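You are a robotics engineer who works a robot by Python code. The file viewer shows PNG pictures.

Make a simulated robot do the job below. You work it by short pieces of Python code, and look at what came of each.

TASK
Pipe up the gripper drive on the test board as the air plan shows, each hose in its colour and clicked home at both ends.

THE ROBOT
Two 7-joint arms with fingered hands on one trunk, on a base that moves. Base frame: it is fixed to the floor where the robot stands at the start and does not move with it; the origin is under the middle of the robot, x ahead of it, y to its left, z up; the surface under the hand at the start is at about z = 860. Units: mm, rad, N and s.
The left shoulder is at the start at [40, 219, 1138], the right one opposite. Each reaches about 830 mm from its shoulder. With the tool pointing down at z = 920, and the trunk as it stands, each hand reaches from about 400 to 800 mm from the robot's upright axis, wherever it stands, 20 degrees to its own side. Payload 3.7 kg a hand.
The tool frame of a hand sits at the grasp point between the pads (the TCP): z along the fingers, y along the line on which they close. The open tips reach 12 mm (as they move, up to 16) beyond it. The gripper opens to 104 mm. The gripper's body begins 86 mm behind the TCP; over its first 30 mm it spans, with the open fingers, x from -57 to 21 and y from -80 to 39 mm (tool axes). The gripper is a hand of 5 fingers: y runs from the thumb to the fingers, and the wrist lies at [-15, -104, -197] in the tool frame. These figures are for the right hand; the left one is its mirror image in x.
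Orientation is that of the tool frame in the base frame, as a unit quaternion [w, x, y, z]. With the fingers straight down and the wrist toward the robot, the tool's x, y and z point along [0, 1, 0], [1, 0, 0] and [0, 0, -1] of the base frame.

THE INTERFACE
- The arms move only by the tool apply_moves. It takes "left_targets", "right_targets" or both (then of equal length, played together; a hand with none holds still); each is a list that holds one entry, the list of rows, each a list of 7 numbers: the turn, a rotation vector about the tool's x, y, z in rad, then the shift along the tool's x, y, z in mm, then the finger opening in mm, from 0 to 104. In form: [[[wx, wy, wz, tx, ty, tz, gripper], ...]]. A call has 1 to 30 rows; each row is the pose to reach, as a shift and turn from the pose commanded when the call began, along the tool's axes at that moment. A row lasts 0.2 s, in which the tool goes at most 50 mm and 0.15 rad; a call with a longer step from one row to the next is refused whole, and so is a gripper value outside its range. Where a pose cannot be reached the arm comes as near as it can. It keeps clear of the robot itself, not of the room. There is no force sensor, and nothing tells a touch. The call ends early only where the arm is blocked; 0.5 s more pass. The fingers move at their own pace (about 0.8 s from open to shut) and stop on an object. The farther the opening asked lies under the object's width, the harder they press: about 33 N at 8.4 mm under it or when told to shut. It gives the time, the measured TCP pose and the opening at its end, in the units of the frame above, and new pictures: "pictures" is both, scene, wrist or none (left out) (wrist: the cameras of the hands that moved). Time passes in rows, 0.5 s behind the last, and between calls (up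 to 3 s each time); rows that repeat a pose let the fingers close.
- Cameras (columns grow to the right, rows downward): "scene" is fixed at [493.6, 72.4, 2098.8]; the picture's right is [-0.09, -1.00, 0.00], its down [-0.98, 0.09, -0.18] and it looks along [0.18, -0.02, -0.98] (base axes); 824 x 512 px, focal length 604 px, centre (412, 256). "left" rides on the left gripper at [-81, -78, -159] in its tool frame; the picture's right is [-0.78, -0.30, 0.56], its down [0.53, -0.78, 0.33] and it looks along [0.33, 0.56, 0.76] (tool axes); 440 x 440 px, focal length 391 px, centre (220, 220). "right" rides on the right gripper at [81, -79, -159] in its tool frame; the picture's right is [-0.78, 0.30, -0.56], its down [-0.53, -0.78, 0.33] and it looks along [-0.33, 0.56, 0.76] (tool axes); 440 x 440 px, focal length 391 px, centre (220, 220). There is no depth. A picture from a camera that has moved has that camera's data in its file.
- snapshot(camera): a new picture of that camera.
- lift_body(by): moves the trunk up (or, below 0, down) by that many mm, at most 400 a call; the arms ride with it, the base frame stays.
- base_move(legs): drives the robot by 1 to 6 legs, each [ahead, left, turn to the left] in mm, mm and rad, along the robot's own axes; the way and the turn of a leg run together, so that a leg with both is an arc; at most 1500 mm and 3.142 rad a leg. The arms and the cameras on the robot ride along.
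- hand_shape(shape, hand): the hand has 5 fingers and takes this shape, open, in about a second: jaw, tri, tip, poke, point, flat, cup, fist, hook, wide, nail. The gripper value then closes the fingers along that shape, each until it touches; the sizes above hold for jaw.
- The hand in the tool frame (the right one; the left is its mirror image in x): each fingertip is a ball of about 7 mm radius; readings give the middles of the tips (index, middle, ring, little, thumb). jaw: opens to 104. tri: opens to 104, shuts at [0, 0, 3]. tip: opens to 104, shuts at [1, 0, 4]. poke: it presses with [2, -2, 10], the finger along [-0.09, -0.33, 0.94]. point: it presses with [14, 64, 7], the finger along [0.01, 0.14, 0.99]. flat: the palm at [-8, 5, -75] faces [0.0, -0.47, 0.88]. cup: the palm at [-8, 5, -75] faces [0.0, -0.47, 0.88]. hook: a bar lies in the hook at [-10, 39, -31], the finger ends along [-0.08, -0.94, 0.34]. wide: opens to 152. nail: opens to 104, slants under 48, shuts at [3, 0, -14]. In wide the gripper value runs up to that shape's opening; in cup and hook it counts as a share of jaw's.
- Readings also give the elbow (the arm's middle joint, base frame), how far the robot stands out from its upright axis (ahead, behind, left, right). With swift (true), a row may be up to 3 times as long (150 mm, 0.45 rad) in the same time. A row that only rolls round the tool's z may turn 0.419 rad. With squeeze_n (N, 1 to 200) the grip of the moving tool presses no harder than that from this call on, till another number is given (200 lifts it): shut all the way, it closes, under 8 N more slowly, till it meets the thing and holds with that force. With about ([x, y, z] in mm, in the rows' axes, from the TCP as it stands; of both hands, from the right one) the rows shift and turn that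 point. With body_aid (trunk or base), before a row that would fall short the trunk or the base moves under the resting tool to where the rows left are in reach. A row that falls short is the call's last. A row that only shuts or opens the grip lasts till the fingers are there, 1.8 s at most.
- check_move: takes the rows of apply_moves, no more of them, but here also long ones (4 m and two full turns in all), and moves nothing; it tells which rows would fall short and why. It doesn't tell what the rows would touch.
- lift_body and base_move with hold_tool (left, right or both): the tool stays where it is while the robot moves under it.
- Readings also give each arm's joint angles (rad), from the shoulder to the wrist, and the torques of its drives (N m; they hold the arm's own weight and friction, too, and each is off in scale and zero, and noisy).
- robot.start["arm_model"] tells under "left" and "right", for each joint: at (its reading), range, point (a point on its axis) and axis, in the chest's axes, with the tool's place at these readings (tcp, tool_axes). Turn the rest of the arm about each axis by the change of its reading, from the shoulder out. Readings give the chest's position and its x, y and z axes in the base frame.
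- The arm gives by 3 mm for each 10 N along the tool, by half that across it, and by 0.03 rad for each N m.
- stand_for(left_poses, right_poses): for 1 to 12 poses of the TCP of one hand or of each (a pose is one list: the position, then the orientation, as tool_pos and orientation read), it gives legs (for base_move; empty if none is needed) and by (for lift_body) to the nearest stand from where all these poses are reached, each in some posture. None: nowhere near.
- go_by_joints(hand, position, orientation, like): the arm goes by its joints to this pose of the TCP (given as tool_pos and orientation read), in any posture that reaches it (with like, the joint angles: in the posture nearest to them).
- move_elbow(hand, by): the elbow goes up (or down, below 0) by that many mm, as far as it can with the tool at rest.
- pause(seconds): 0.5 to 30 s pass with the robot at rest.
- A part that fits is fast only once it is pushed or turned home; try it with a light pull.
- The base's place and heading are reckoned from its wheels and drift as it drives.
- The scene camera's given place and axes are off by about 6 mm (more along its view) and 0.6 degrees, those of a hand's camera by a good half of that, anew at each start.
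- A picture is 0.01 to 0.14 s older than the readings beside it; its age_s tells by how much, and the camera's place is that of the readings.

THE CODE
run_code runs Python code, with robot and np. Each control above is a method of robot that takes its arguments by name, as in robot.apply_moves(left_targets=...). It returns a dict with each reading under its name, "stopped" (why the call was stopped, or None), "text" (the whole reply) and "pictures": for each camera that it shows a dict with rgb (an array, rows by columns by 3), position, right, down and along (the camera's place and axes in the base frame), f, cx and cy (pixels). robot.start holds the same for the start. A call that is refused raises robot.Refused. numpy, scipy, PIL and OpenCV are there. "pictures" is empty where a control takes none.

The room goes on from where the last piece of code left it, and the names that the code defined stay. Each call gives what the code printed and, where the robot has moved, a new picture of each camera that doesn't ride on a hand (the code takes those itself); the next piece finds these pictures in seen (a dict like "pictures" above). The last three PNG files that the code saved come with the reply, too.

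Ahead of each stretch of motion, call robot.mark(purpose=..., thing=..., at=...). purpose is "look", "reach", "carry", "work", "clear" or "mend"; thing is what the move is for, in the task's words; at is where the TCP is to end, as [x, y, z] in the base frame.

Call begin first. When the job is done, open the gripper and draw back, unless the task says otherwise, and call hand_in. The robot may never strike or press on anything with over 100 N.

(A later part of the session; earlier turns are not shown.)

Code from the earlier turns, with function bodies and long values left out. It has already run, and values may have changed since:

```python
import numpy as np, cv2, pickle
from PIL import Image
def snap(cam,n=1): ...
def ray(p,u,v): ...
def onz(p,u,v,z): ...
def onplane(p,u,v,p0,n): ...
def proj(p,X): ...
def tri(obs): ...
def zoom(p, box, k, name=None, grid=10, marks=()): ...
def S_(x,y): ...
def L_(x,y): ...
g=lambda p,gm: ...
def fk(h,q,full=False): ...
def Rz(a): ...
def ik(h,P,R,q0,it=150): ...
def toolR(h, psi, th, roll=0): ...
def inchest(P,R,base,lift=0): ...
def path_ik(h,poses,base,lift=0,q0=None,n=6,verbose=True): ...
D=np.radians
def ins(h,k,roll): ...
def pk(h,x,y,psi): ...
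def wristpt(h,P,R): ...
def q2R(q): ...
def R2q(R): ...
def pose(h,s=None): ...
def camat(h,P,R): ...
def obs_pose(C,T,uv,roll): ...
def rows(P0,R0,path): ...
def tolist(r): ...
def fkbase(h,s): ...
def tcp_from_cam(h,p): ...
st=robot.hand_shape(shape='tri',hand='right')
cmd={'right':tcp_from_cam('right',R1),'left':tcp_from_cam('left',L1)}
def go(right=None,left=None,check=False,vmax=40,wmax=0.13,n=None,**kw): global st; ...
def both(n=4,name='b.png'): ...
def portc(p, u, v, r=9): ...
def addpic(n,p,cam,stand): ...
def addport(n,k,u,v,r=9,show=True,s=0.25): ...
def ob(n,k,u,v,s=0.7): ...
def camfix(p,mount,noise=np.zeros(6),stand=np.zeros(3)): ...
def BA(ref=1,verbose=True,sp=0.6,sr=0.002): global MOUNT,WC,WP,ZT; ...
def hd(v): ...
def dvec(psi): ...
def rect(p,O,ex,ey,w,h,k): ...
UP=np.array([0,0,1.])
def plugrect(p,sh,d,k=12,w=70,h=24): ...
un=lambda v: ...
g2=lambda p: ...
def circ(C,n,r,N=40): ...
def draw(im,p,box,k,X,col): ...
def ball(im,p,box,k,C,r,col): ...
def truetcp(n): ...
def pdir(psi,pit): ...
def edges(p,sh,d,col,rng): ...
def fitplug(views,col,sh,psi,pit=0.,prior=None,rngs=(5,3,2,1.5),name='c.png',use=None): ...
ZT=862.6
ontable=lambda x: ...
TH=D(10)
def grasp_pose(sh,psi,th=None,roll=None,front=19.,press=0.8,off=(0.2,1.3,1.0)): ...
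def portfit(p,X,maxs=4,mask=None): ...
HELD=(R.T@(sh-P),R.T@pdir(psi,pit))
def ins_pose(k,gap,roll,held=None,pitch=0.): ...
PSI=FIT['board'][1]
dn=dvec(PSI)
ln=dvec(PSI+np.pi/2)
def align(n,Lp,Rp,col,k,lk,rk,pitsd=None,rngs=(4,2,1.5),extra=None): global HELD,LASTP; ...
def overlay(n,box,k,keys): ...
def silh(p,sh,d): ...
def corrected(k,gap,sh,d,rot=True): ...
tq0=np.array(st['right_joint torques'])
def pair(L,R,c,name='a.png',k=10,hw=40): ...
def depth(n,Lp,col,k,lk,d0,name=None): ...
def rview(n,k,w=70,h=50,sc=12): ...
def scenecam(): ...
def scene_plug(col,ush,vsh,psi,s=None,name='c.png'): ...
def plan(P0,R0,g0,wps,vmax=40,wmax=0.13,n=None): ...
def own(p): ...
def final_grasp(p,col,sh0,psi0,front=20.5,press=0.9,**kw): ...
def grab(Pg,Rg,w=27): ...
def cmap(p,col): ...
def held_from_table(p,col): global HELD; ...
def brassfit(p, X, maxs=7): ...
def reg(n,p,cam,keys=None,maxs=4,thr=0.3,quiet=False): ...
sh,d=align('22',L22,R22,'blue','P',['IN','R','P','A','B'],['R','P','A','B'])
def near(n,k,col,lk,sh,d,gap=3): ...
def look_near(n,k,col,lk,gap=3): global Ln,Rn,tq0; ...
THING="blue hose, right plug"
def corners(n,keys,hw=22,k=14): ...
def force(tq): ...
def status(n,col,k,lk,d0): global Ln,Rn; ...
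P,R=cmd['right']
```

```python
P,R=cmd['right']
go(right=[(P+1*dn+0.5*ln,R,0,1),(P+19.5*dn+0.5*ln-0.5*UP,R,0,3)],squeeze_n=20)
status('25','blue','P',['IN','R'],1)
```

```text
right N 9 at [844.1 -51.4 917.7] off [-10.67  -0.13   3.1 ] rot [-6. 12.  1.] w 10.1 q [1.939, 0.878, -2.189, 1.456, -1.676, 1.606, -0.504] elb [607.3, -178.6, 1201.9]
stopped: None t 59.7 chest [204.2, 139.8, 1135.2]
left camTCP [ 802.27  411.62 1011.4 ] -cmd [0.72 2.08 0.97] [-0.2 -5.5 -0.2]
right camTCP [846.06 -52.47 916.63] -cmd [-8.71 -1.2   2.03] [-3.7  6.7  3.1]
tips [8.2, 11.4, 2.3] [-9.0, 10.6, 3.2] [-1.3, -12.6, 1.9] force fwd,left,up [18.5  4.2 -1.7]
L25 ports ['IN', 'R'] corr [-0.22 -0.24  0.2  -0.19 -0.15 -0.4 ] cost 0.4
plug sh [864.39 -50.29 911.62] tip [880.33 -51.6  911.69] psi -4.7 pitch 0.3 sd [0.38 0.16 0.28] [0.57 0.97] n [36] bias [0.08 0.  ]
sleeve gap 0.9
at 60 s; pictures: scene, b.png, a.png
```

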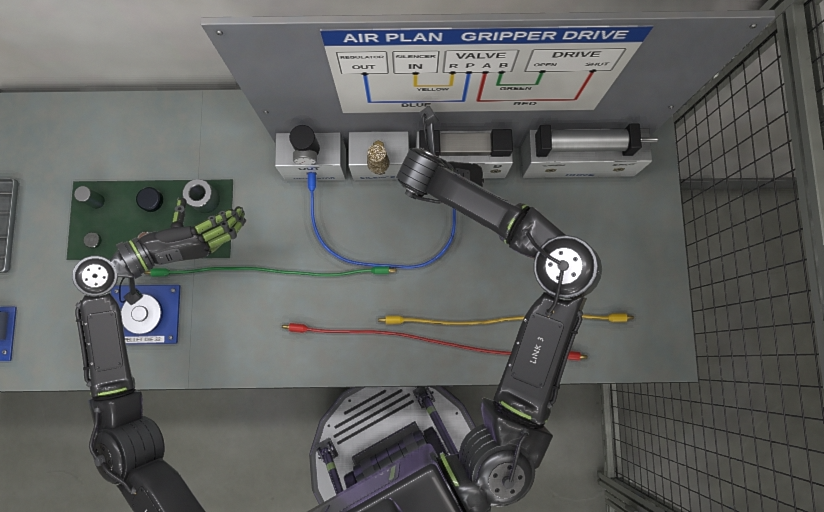

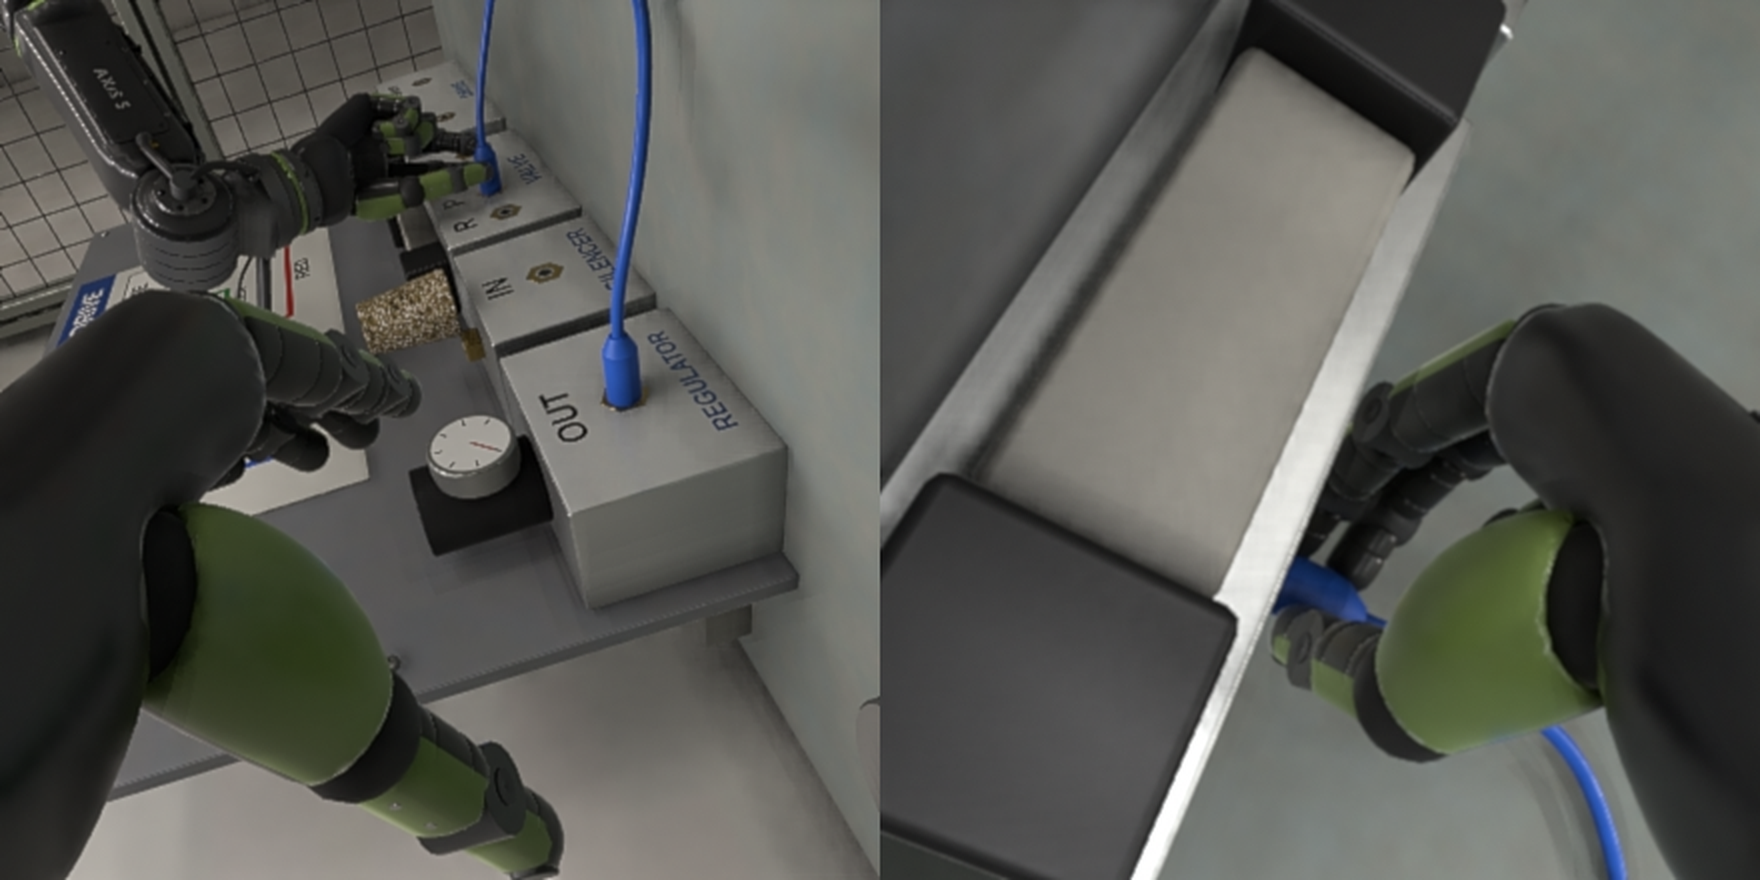

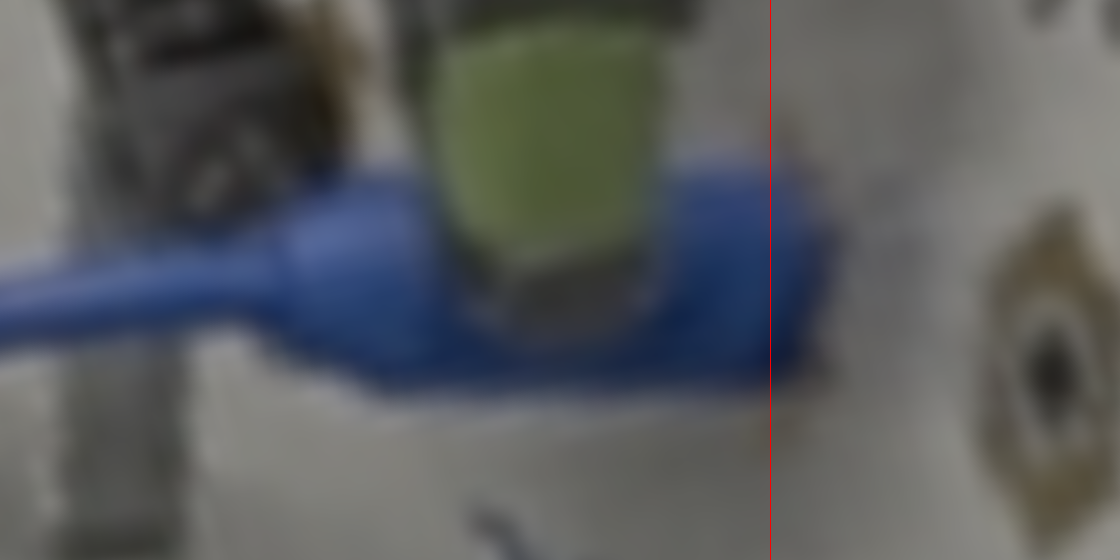

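```python
P,R=cmd['right']
go(right=[(P-12*dn,R,0,6),(P-17*dn,R,0,2.5)])
status('26','blue','P',['IN','R'],1)
sc=scenecam();zoom(sc,(300,190,470,340),9,'c.png')
```

```text
right N 6 at [840.8 -50.9 917.8] off [ 2.97 -1.02  3.2 ] rot [-2. -9.  8.] w 9.2 q [1.96, 0.908, -2.187, 1.531, -1.698, 1.613, -0.454] elb [603.3, -187.8, 1205.2]
stopped: None t 61.3 chest [209.4, 137.9, 1136.0]
left camTCP [ 804.48  410.6  1010.35] -cmd [ 2.93  1.05 -0.08] [ 1.5 -3.9 -0.2]
right camTCP [841.62 -50.59 916.99] -cmd [ 3.79 -0.7   2.4 ] [ -0.8 -13.3   5.9]
tips [10.1, 10.9, 4.4] [-7.8, 10.5, 2.8] [1.4, -11.7, 1.8] force fwd,left,up [-9.5  1.4  0.3]
L26 ports ['IN', 'R'] corr [ 0.19 -0.01  0.09 -0.32 -0.16  0.83] cost 0.3
plug sh [864.45 -50.3  911.63] tip [880.4  -51.61 911.99] psi -4.7 pitch 1.3 sd [0.46 0.16 0.26] [0.57 1.03] n [37] bias [0.07 0.  ]
sleeve gap 0.8
at 61 s; pictures: scene, b.png, a.png, c.png
```

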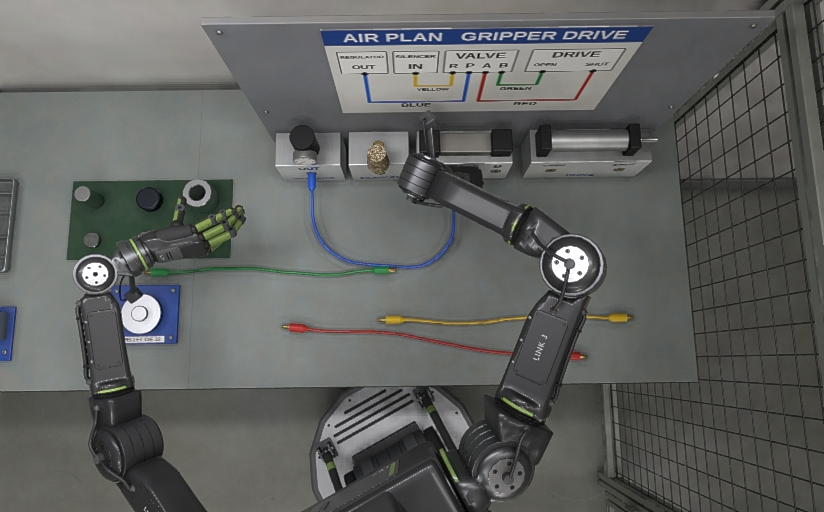

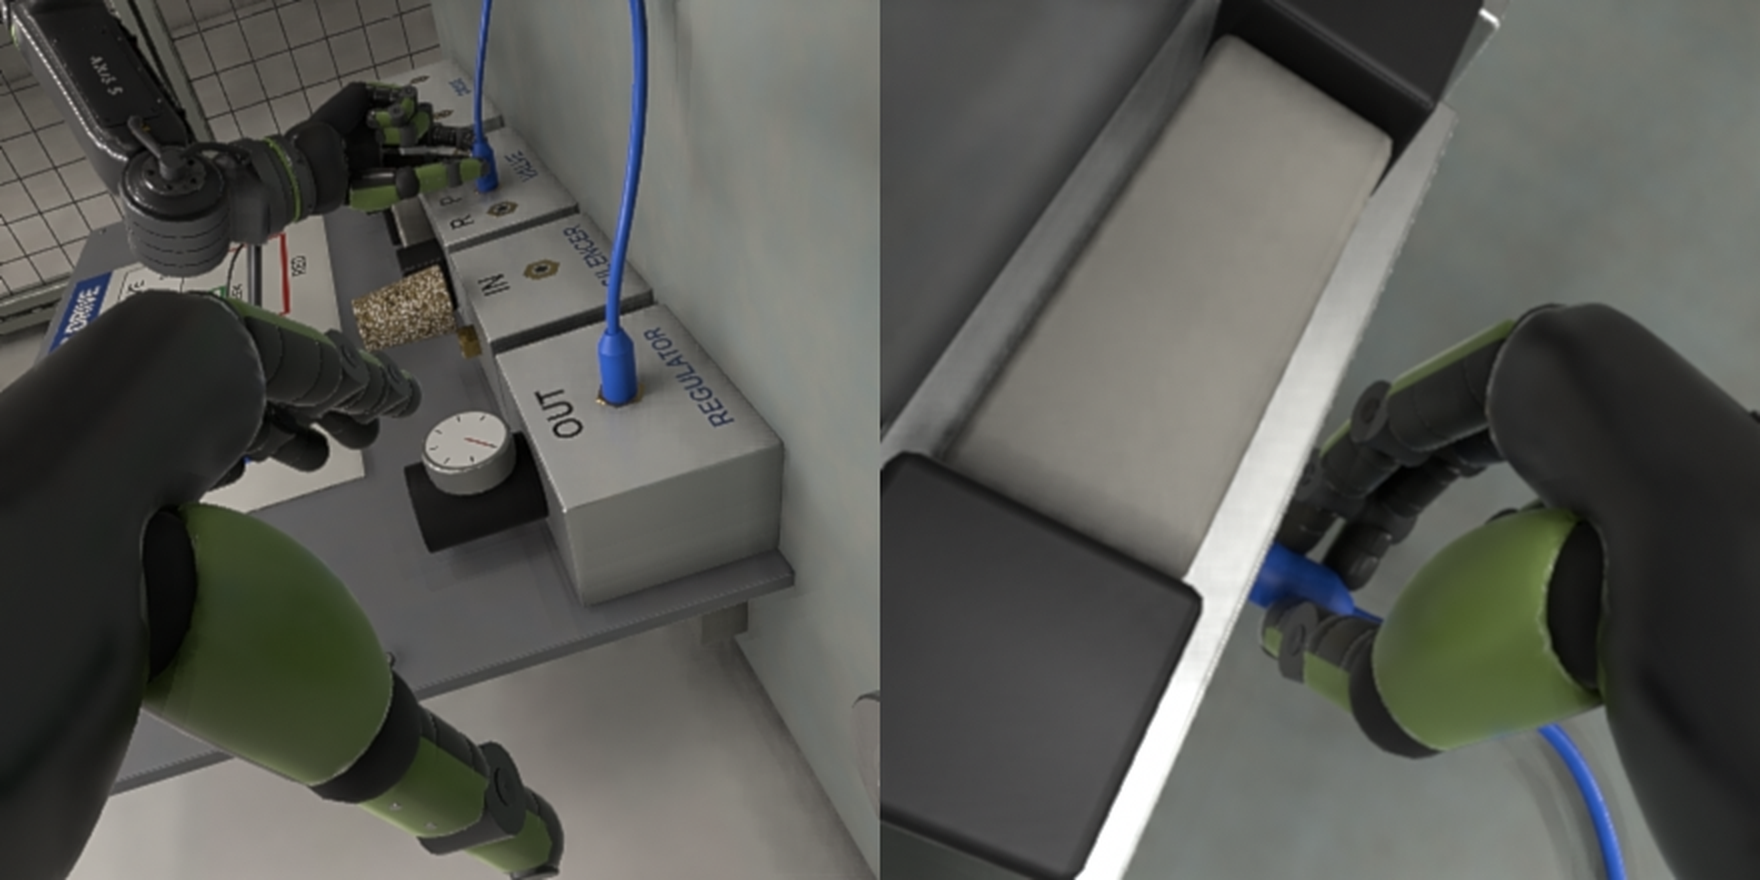

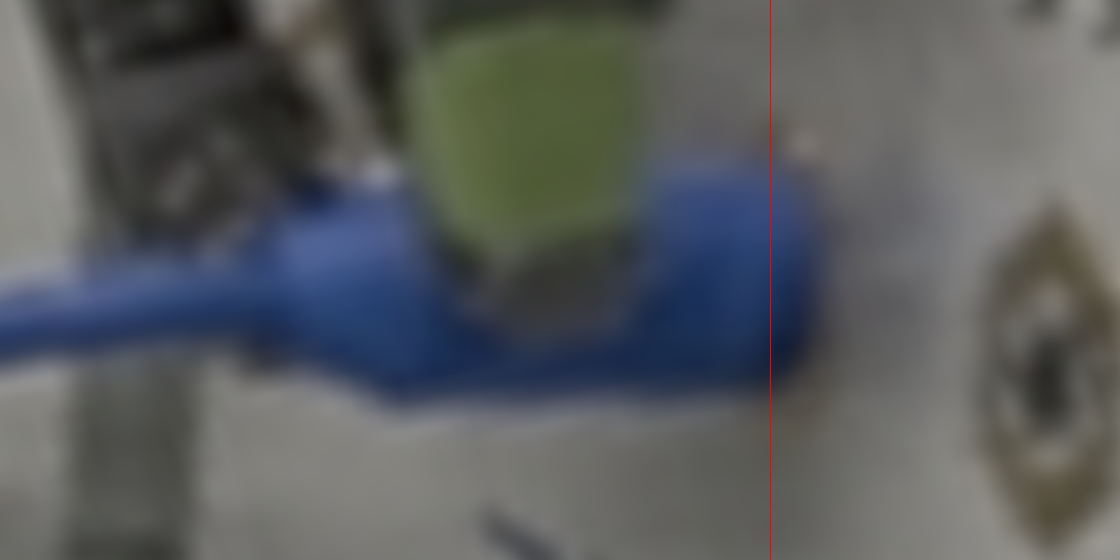

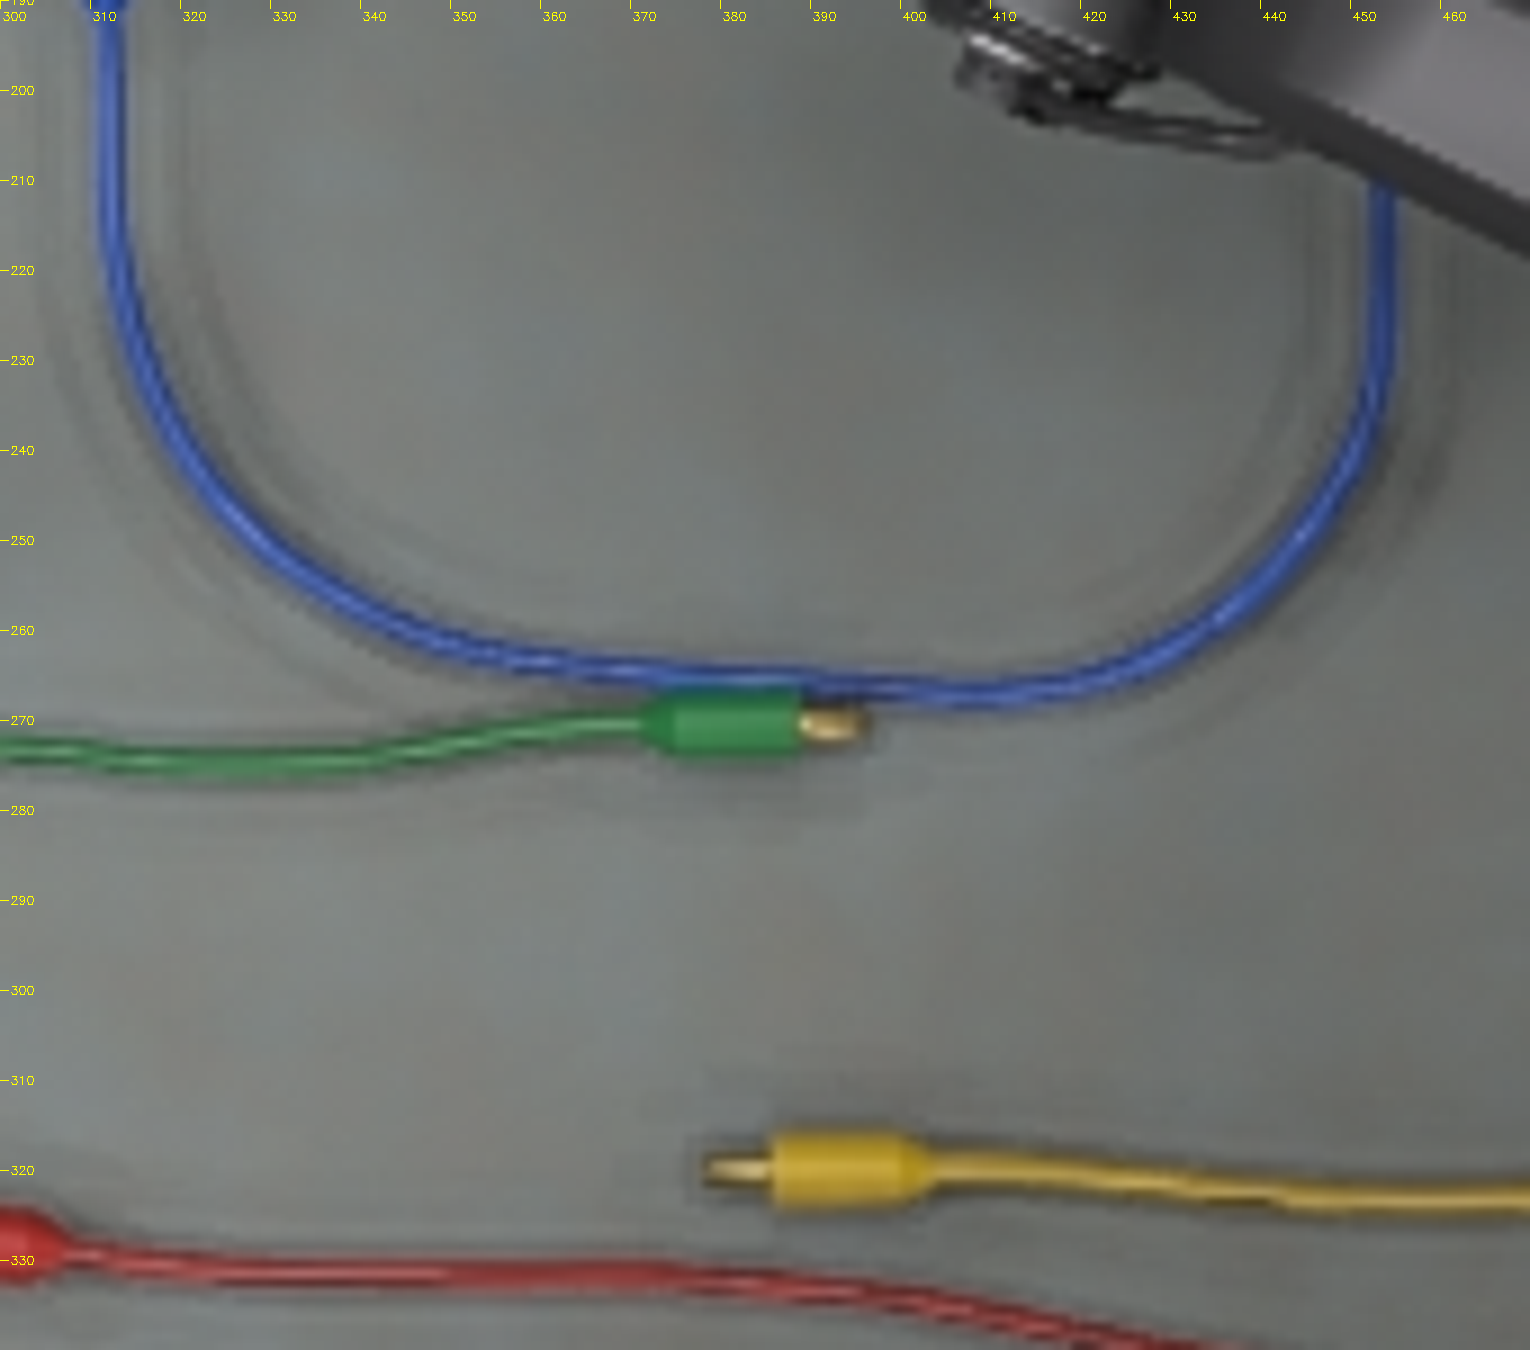

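```python
shG,psiG,_=scene_plug('green',388.8,270.3,-94,sc)
Pg,Rg=grasp_pose(shG,psiG,front=20.5);dG=dvec(psiG);lG=dvec(psiG+np.pi/2)
print(Pg,[((onz(sc,u,v,ZT+3)-Pg)@np.c_[dG,lG]).round(1) for u,v in [(330,274.7),(340,274.2),(350,272.4),(360,270.7),(330,252.5),(340,258.2),(350,261.8),(360,263.4)]])
Pland=Pg-84*dG-6.5*lG
P,R=cmd['right'];Pa=P+5*dn
wp=[(Pa-6*dn-R[:,2]*16,R,30,16),(Pa-40*dn-R[:,2]*35,R,28,25),(np.array([735,110,950.]),toolR('right',D(-55),TH,D(2)),26),(Pland+[3,-10,50],Rg,26),(Pland+[0,0,24],Rg,26,20)]
go(right=wp+[(Pland,Rg,26),(Pg,Rg,26)],check=True,vmax=45)
path_ik('right',[w[:2] for w in wp[1:]]+[(Pland,Rg),(Pg,Rg)],(205,140,.407),0,q0=st['right_joint angles']);
```

```text
plug sh [681.81  97.07 870.6 ] tip [680.26  81.15 870.6 ] psi -95.5 pitch 0.0 sd [0.15 0.37 0.05] [0.56 0.11] n [63] bias [0.04 0.34]
[683.83 116.15 872.74] [array([-101.5,   -9. ]), array([-81. ,  -7.9]), array([-60.5,  -4.2]), array([-40. ,  -0.6]), array([-102.7,   37.4]), array([-81.7,  25.5]), array([-60.9,  17.9]), array([-40.2,  14.6])]
21 every row is in reach
right fingertips at the last pose, as now bent (base frame): [[671.0, 107.0, 872.0], [673.0, 125.0, 870.0], [695.0, 151.0, 933.0], [698.0, 164.0, 935.0], [695.0, 113.0, 871.0]]
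right [796. -53. 949.] err 0 0.00 q [ 1.91  1.03 -1.97  1.71 -1.75  1.81 -0.4 ] elb [ 590. -221. 1189.] wr [ 754.   21. 1155.]
right [735. 110. 950.] err 0 0.00 q [ 1.87  0.42 -2.1   1.22 -1.01  1.92  0.54] elb [ 637.  -36. 1216.] wr [ 787.  206. 1145.]
right [688. 190. 923.] err 0 0.00 q [ 1.65  0.35 -1.88  1.   -0.77  1.84  1.2 ] elb [ 644.   -9. 1157.] wr [ 810.  228. 1107.]
right [685. 200. 897.] err 0 0.00 q [ 1.59  0.32 -1.86  0.96 -0.81  1.81  1.19] elb [ 643.    2. 1139.] wr [ 807.  238. 1081.]
right [685. 200. 873.] err 0 0.00 q [ 1.54  0.31 -1.85  0.94 -0.85  1.79  1.17] elb [ 643.    4. 1124.] wr [ 807.  238. 1057.]
right [684. 116. 873.] err 0 0.00 q [ 1.58  0.57 -1.87  1.22 -0.88  1.76  1.16] elb [ 645.  -80. 1133.] wr [ 806.  153. 1057.]
at 61 s; pictures: scene, c.png
```

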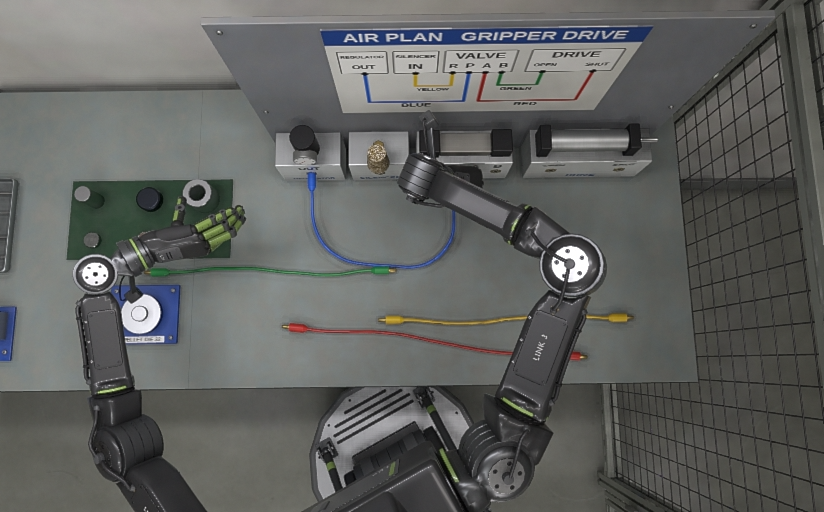

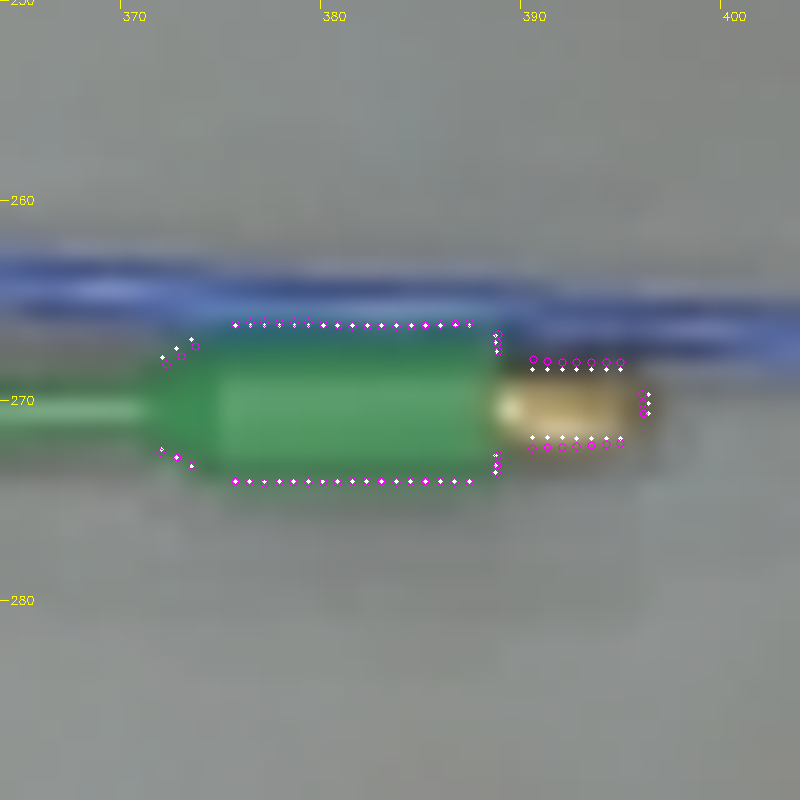

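```python
def release(w=28,back=5):
    P,R=cmd['right'];Pa=P+back*dn
    robot.mark(purpose="clear",thing=THING,at=[float(v) for v in Pa])
    go(right=[(Pa,R,0,6),(Pa,R,w,None,1.2)],n=3);return Pa,R
Pa,R=release()
Pland=Pg-84*dG-9*lG
THING="green hose, right plug"
robot.mark(purpose="reach",thing=THING,at=[float(v) for v in Pg])
wp=[(Pa-6*dn-R[:,2]*16,R,30,16),(Pa-45*dn-R[:,2]*35,R,28,25),(np.array([735,100,950.]),toolR('right',D(-55),TH,D(2)),26),(Pland+[3,-10,55],Rg,26),(Pland+[0,0,26],Rg,26,20)]
go(right=wp,vmax=45);print(st['right_fingertips'])
L27,R27=both(5)
```

```text
right N 3 at [840.9 -48.6 915. ] off [-1.91  1.69  0.4 ] rot [ 1. -3.  5.] w 30.4 q [1.95, 0.897, -2.185, 1.508, -1.691, 1.607, -0.469] elb [604.6, -187.8, 1202.8]
stopped: None t 62.9 chest [208.5, 139.5, 1135.5]
right N 19 at [682.9 202.3 900.8] off [-0.1   1.67  2.06] rot [ 1. -4.  6.] w 27.7 q [1.684, 0.302, -2.026, 1.011, -0.675, 1.742, 1.148] elb [639.5, 4.9, 1165.9]
stopped: None t 67.8 chest [209.2, 140.8, 1138.3]
[[8.1, 20.0, 3.8], [-8.6, 21.3, 3.6], [-25.2, -6.4, -55.0], [-36.5, -9.3, -62.8], [-0.2, -20.8, 2.1]]
left camTCP [ 802.    412.44 1010.58] -cmd [0.45 2.9  0.15] [ 0.2 -5.  -1.4]
right camTCP [682.27 199.48 899.52] -cmd [-0.73 -1.15  0.79] [-3.9 -6.2  6.7]
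at 68 s; pictures: scene, b.png
```

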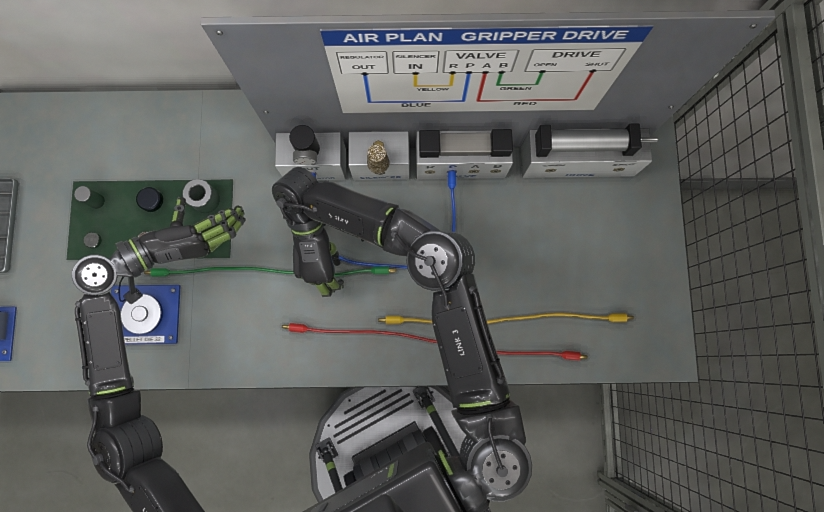

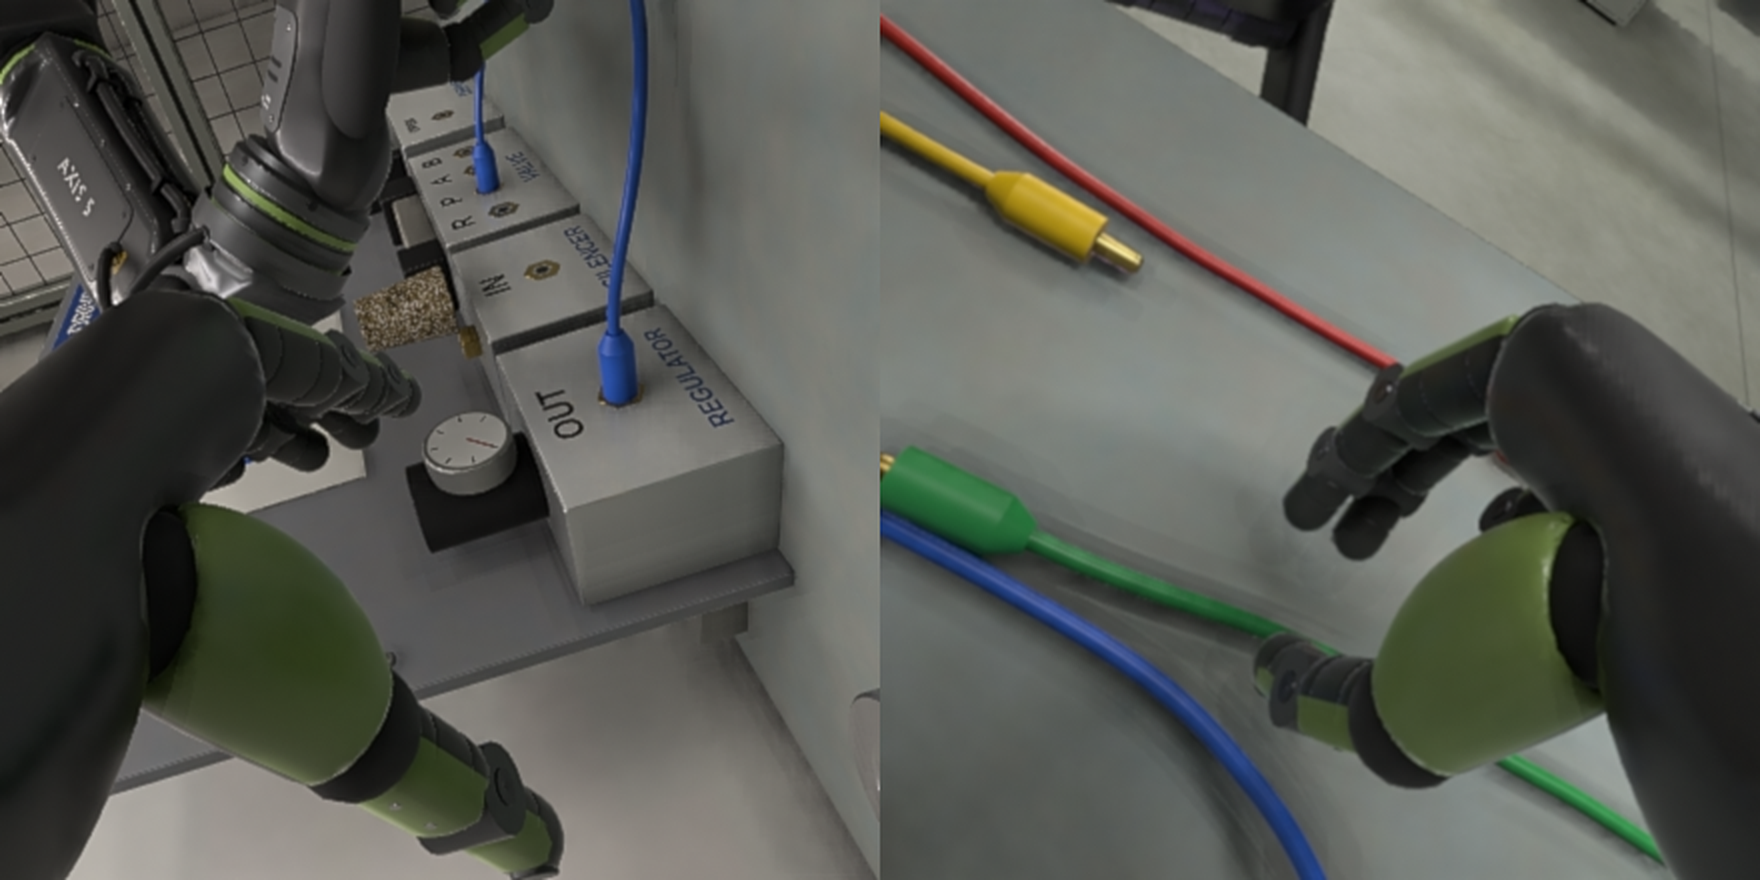

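```python
h=np.array([0.5,0.8,1.6])
go(right=[(Pland+h+[0,0,4],Rg,26,12),(Pland+h+8*dG,Rg,26,8),(Pg+h-45*dG-1.5*lG,Rg,26,12),(Pg+h-20*dG,Rg,26,10),(Pg+h,Rg,26,8)]);print(st['right_fingertips'])
L28,R28=both(5)
```

```text
right N 12 at [683.6 117.8 874.4] off [-0.73  0.85  0.06] rot [ 1. -4.  6.] w 27.7 q [1.691, 0.539, -2.066, 1.241, -0.761, 1.679, 1.1] elb [645.9, -72.4, 1164.6]
stopped: None t 70.7 chest [209.3, 140.3, 1138.3]
[[8.1, 20.0, 3.8], [-8.6, 21.3, 3.6], [-25.2, -6.4, -55.0], [-36.5, -9.3, -62.8], [-0.2, -20.8, 2.1]]
left camTCP [ 802.2   412.04 1010.6 ] -cmd [0.65 2.5  0.17] [ 0.5 -4.7 -1.4]
right camTCP [682.34 115.28 875.38] -cmd [-1.99 -1.67  1.04] [-2.4 -4.2  8.4]
at 71 s; pictures: scene, b.png
```

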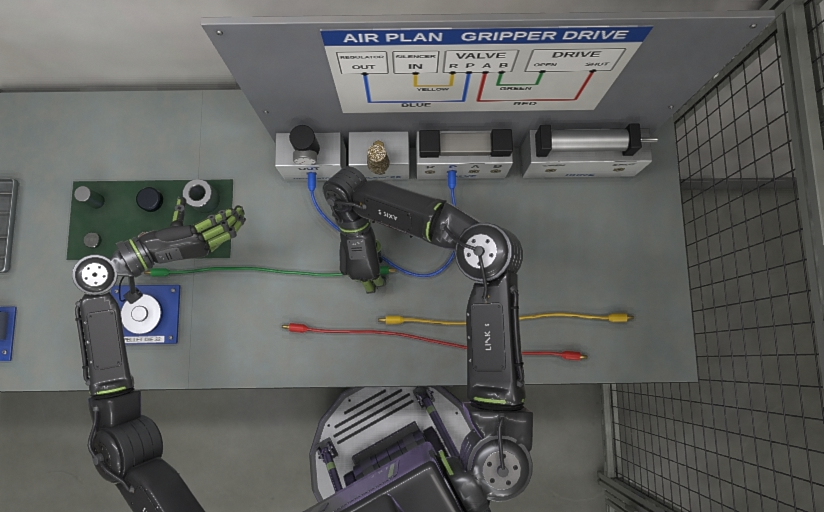

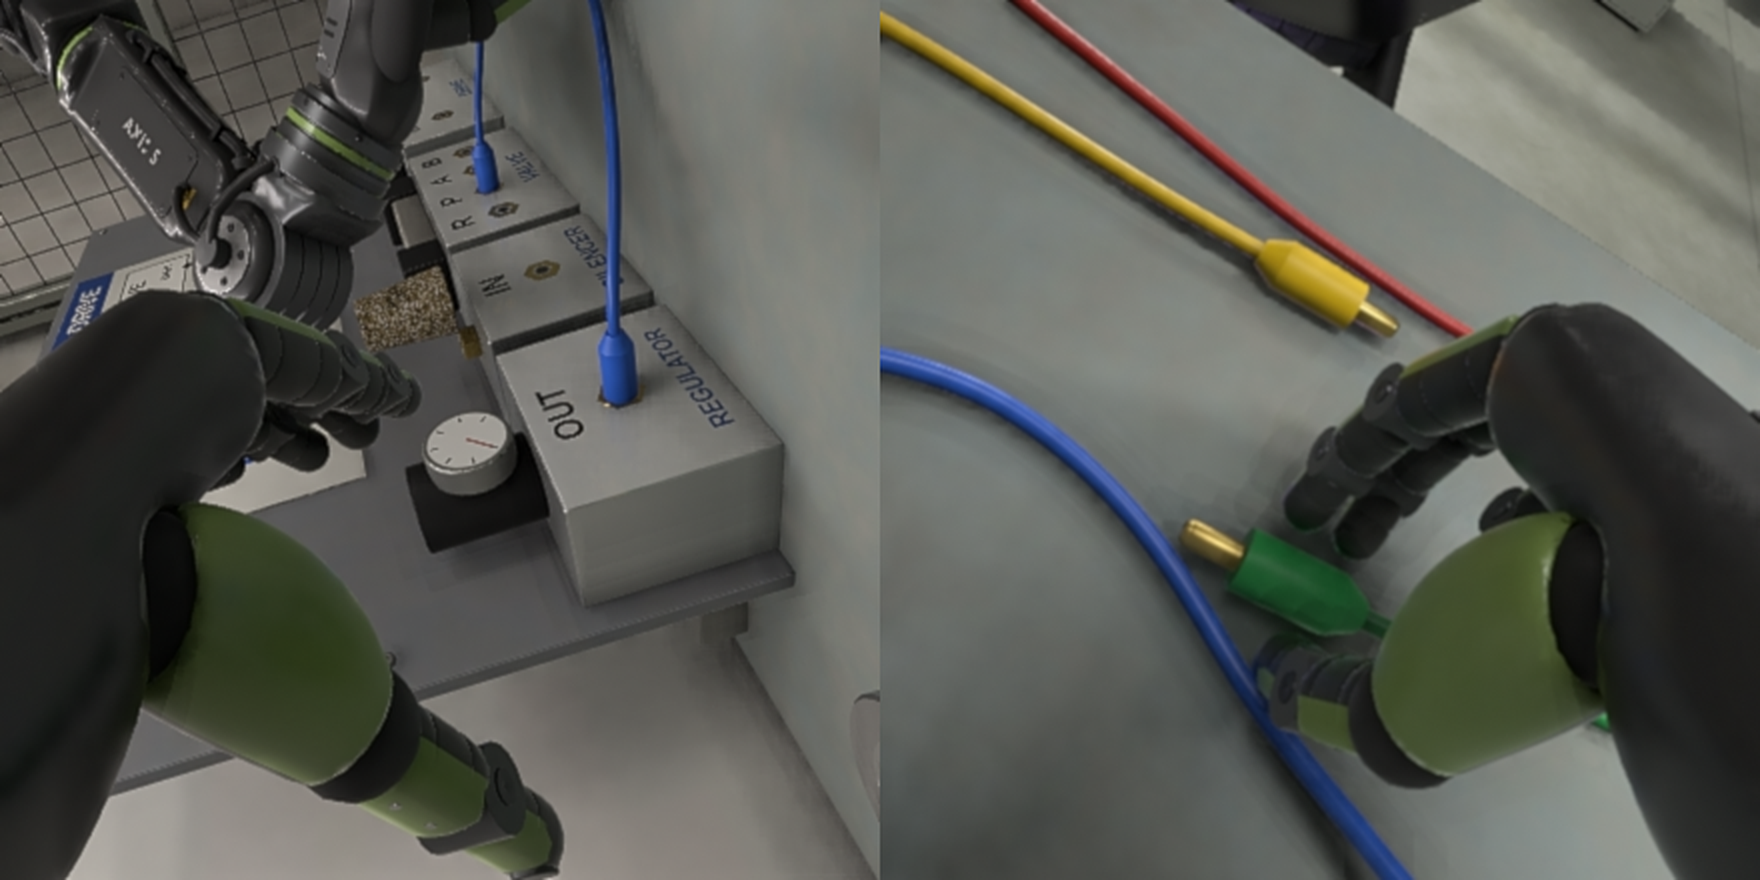

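```python
Pg,Rg=final_grasp(R28,'green',shG,psiG)
go(right=[(Pg,Rg,26,1.5),(Pg,Rg,0,None,1)],n=3,squeeze_n=10);print(st['right_fingertips'])
R29=snap('right',4);zoom(R29,(130,220,280,370),6,'a.png');held_from_table(R29,'green')
```

```text
plug sh [681.7   97.08 870.6 ] tip [680.46  81.13 870.6 ] psi -94.5 pitch 0.0 sd [0.06 0.15 0.05] [0.2  0.11] n [58] bias [0.19 0.16]
off [-1.36 -0.41  0.88] move [ 0.56  0.96 -1.58]
right N 3 at [683.  117.6 873.9] off [-1.9  -0.31  1.14] rot [-0.  3.  3.] w 9.6 q [1.686, 0.532, -2.065, 1.227, -0.757, 1.691, 1.087] elb [643.4, -68.1, 1161.7]
stopped: None t 71.8 chest [208.9, 140.3, 1138.3]
[[8.7, 13.0, 5.0], [-8.7, 13.2, 4.4], [-25.2, -6.4, -55.0], [-36.5, -9.3, -62.8], [-0.2, -16.4, 4.6]]
plug sh [682.91  96.86 870.6 ] tip [682.18  80.88 870.6 ] psi -92.6 pitch -0.0 sd [0.06 0.13 0.05] [0.29 0.11] n [44] bias [-0.12  0.22]
held [19.31 -1.83  6.78] [ 0.98 -0.04  0.17]
at 72 s; pictures: scene, c.png, a.png
```

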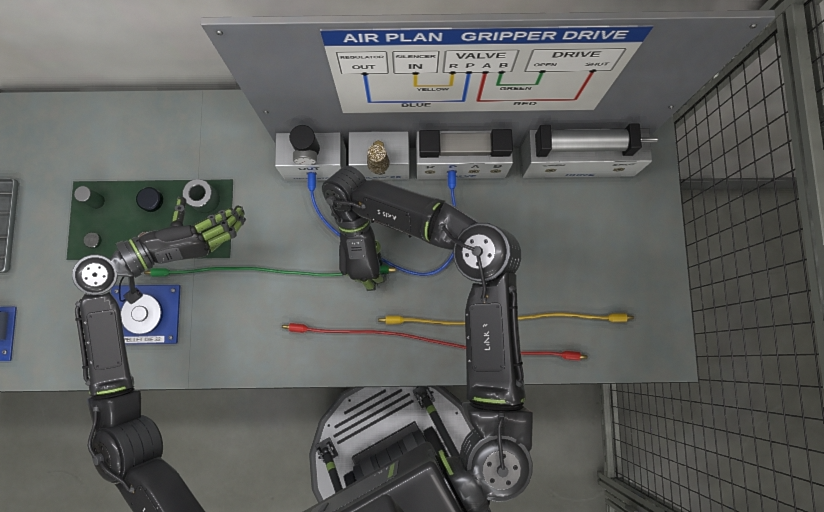

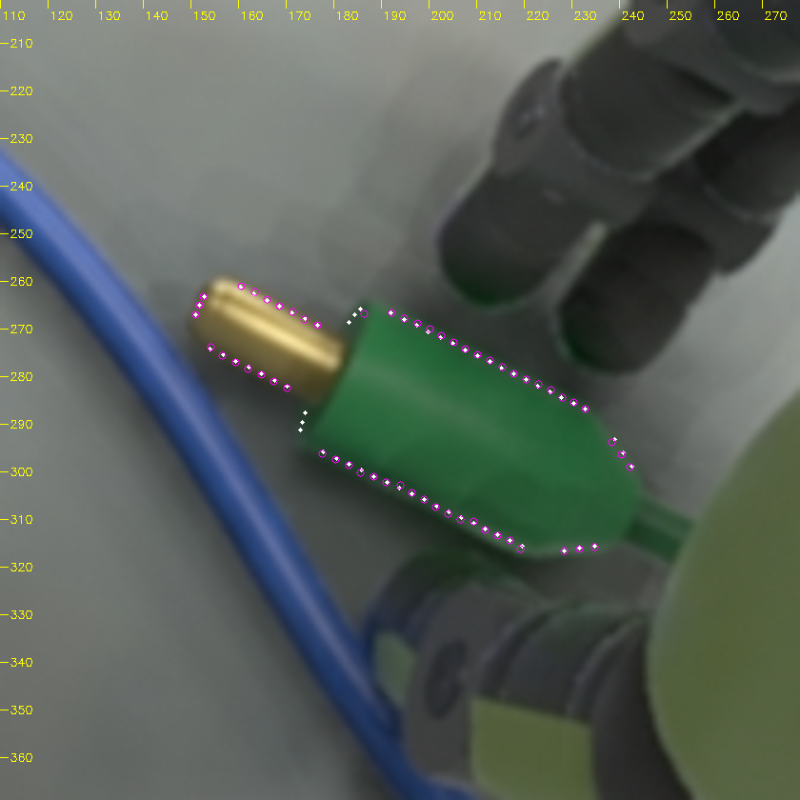

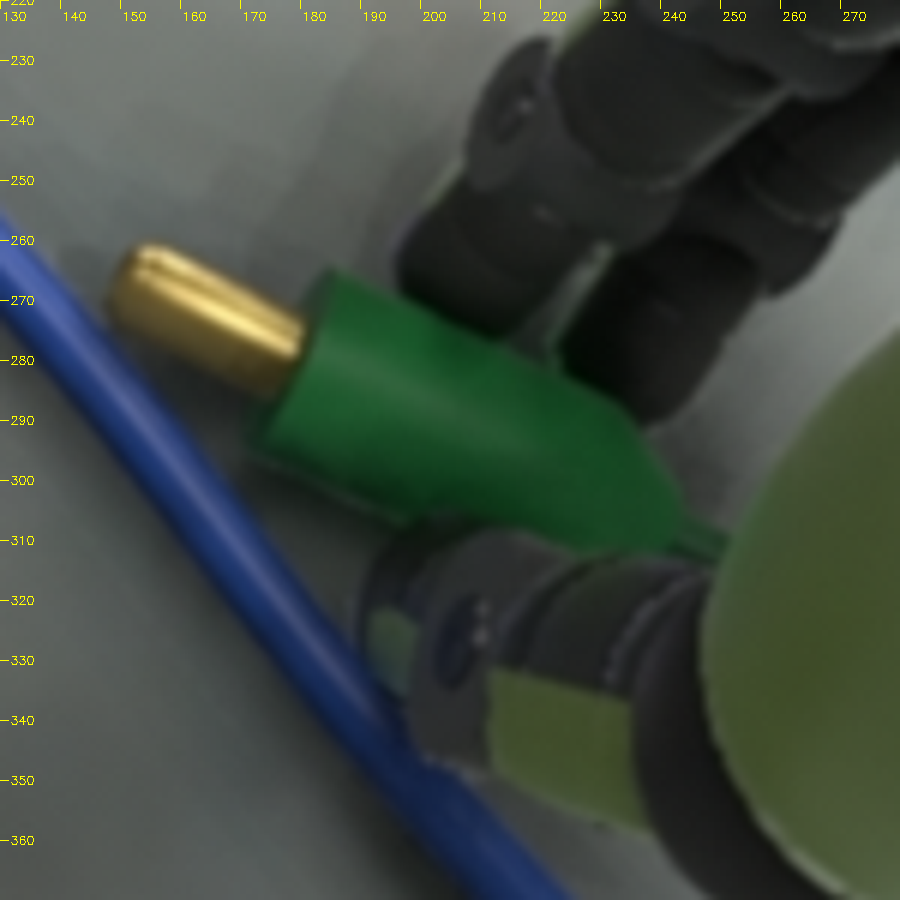

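```python
P,R=cmd['right'];HELD=(np.array([19.8,-0.6,8.0]),un(np.array([0.98,-0.01,0.175])))
P1,R1_=ins_pose('OPEN',40,10);P1=P1-[0,0.5,1.0]
robot.mark(purpose="carry",thing="green hose, right plug to drive OPEN",at=[float(v) for v in P1])
go(right=[(P+[0,0,0.5],R,0,None,1.3),(P+[-2,0,14],R,0,8),(P+[-22,-20,36],R,0,20)])
R30=snap('right',3);print(st['right_fingertips']);zoom(R30,(100,190,300,390),4,'a.png')
wp=[(np.array([640,-60,925.]),toolR('right',D(-92),TH,D(0)),0),(np.array([680,-200,922.]),toolR('right',D(-58),TH,D(5)),0),(P1,R1_,0)]
go(right=wp,vmax=32,wmax=0.11,check=True)
```

```text
right N 7 at [660.4  98.  909.4] off [-2.5   0.09  0.64] rot [1. 1. 3.] w 9.2 q [1.777, 0.641, -2.054, 1.417, -0.747, 1.691, 1.175] elb [636.1, -103.5, 1183.1]
stopped: None t 73.5 chest [207.9, 139.9, 1136.9]
[[9.6, 11.1, 4.0], [-8.7, 13.2, 4.4], [-24.2, -4.5, -65.9], [-37.5, -5.0, -69.9], [-0.3, -13.2, 2.6]]
21 every row is in reach
right fingertips at the last pose, as now bent (base frame): [[780.0, -257.0, 912.0], [762.0, -257.0, 908.0], [735.0, -248.0, 976.0], [723.0, -248.0, 978.0], [773.0, -232.0, 915.0]]
at 74 s; pictures: scene, a.png
```

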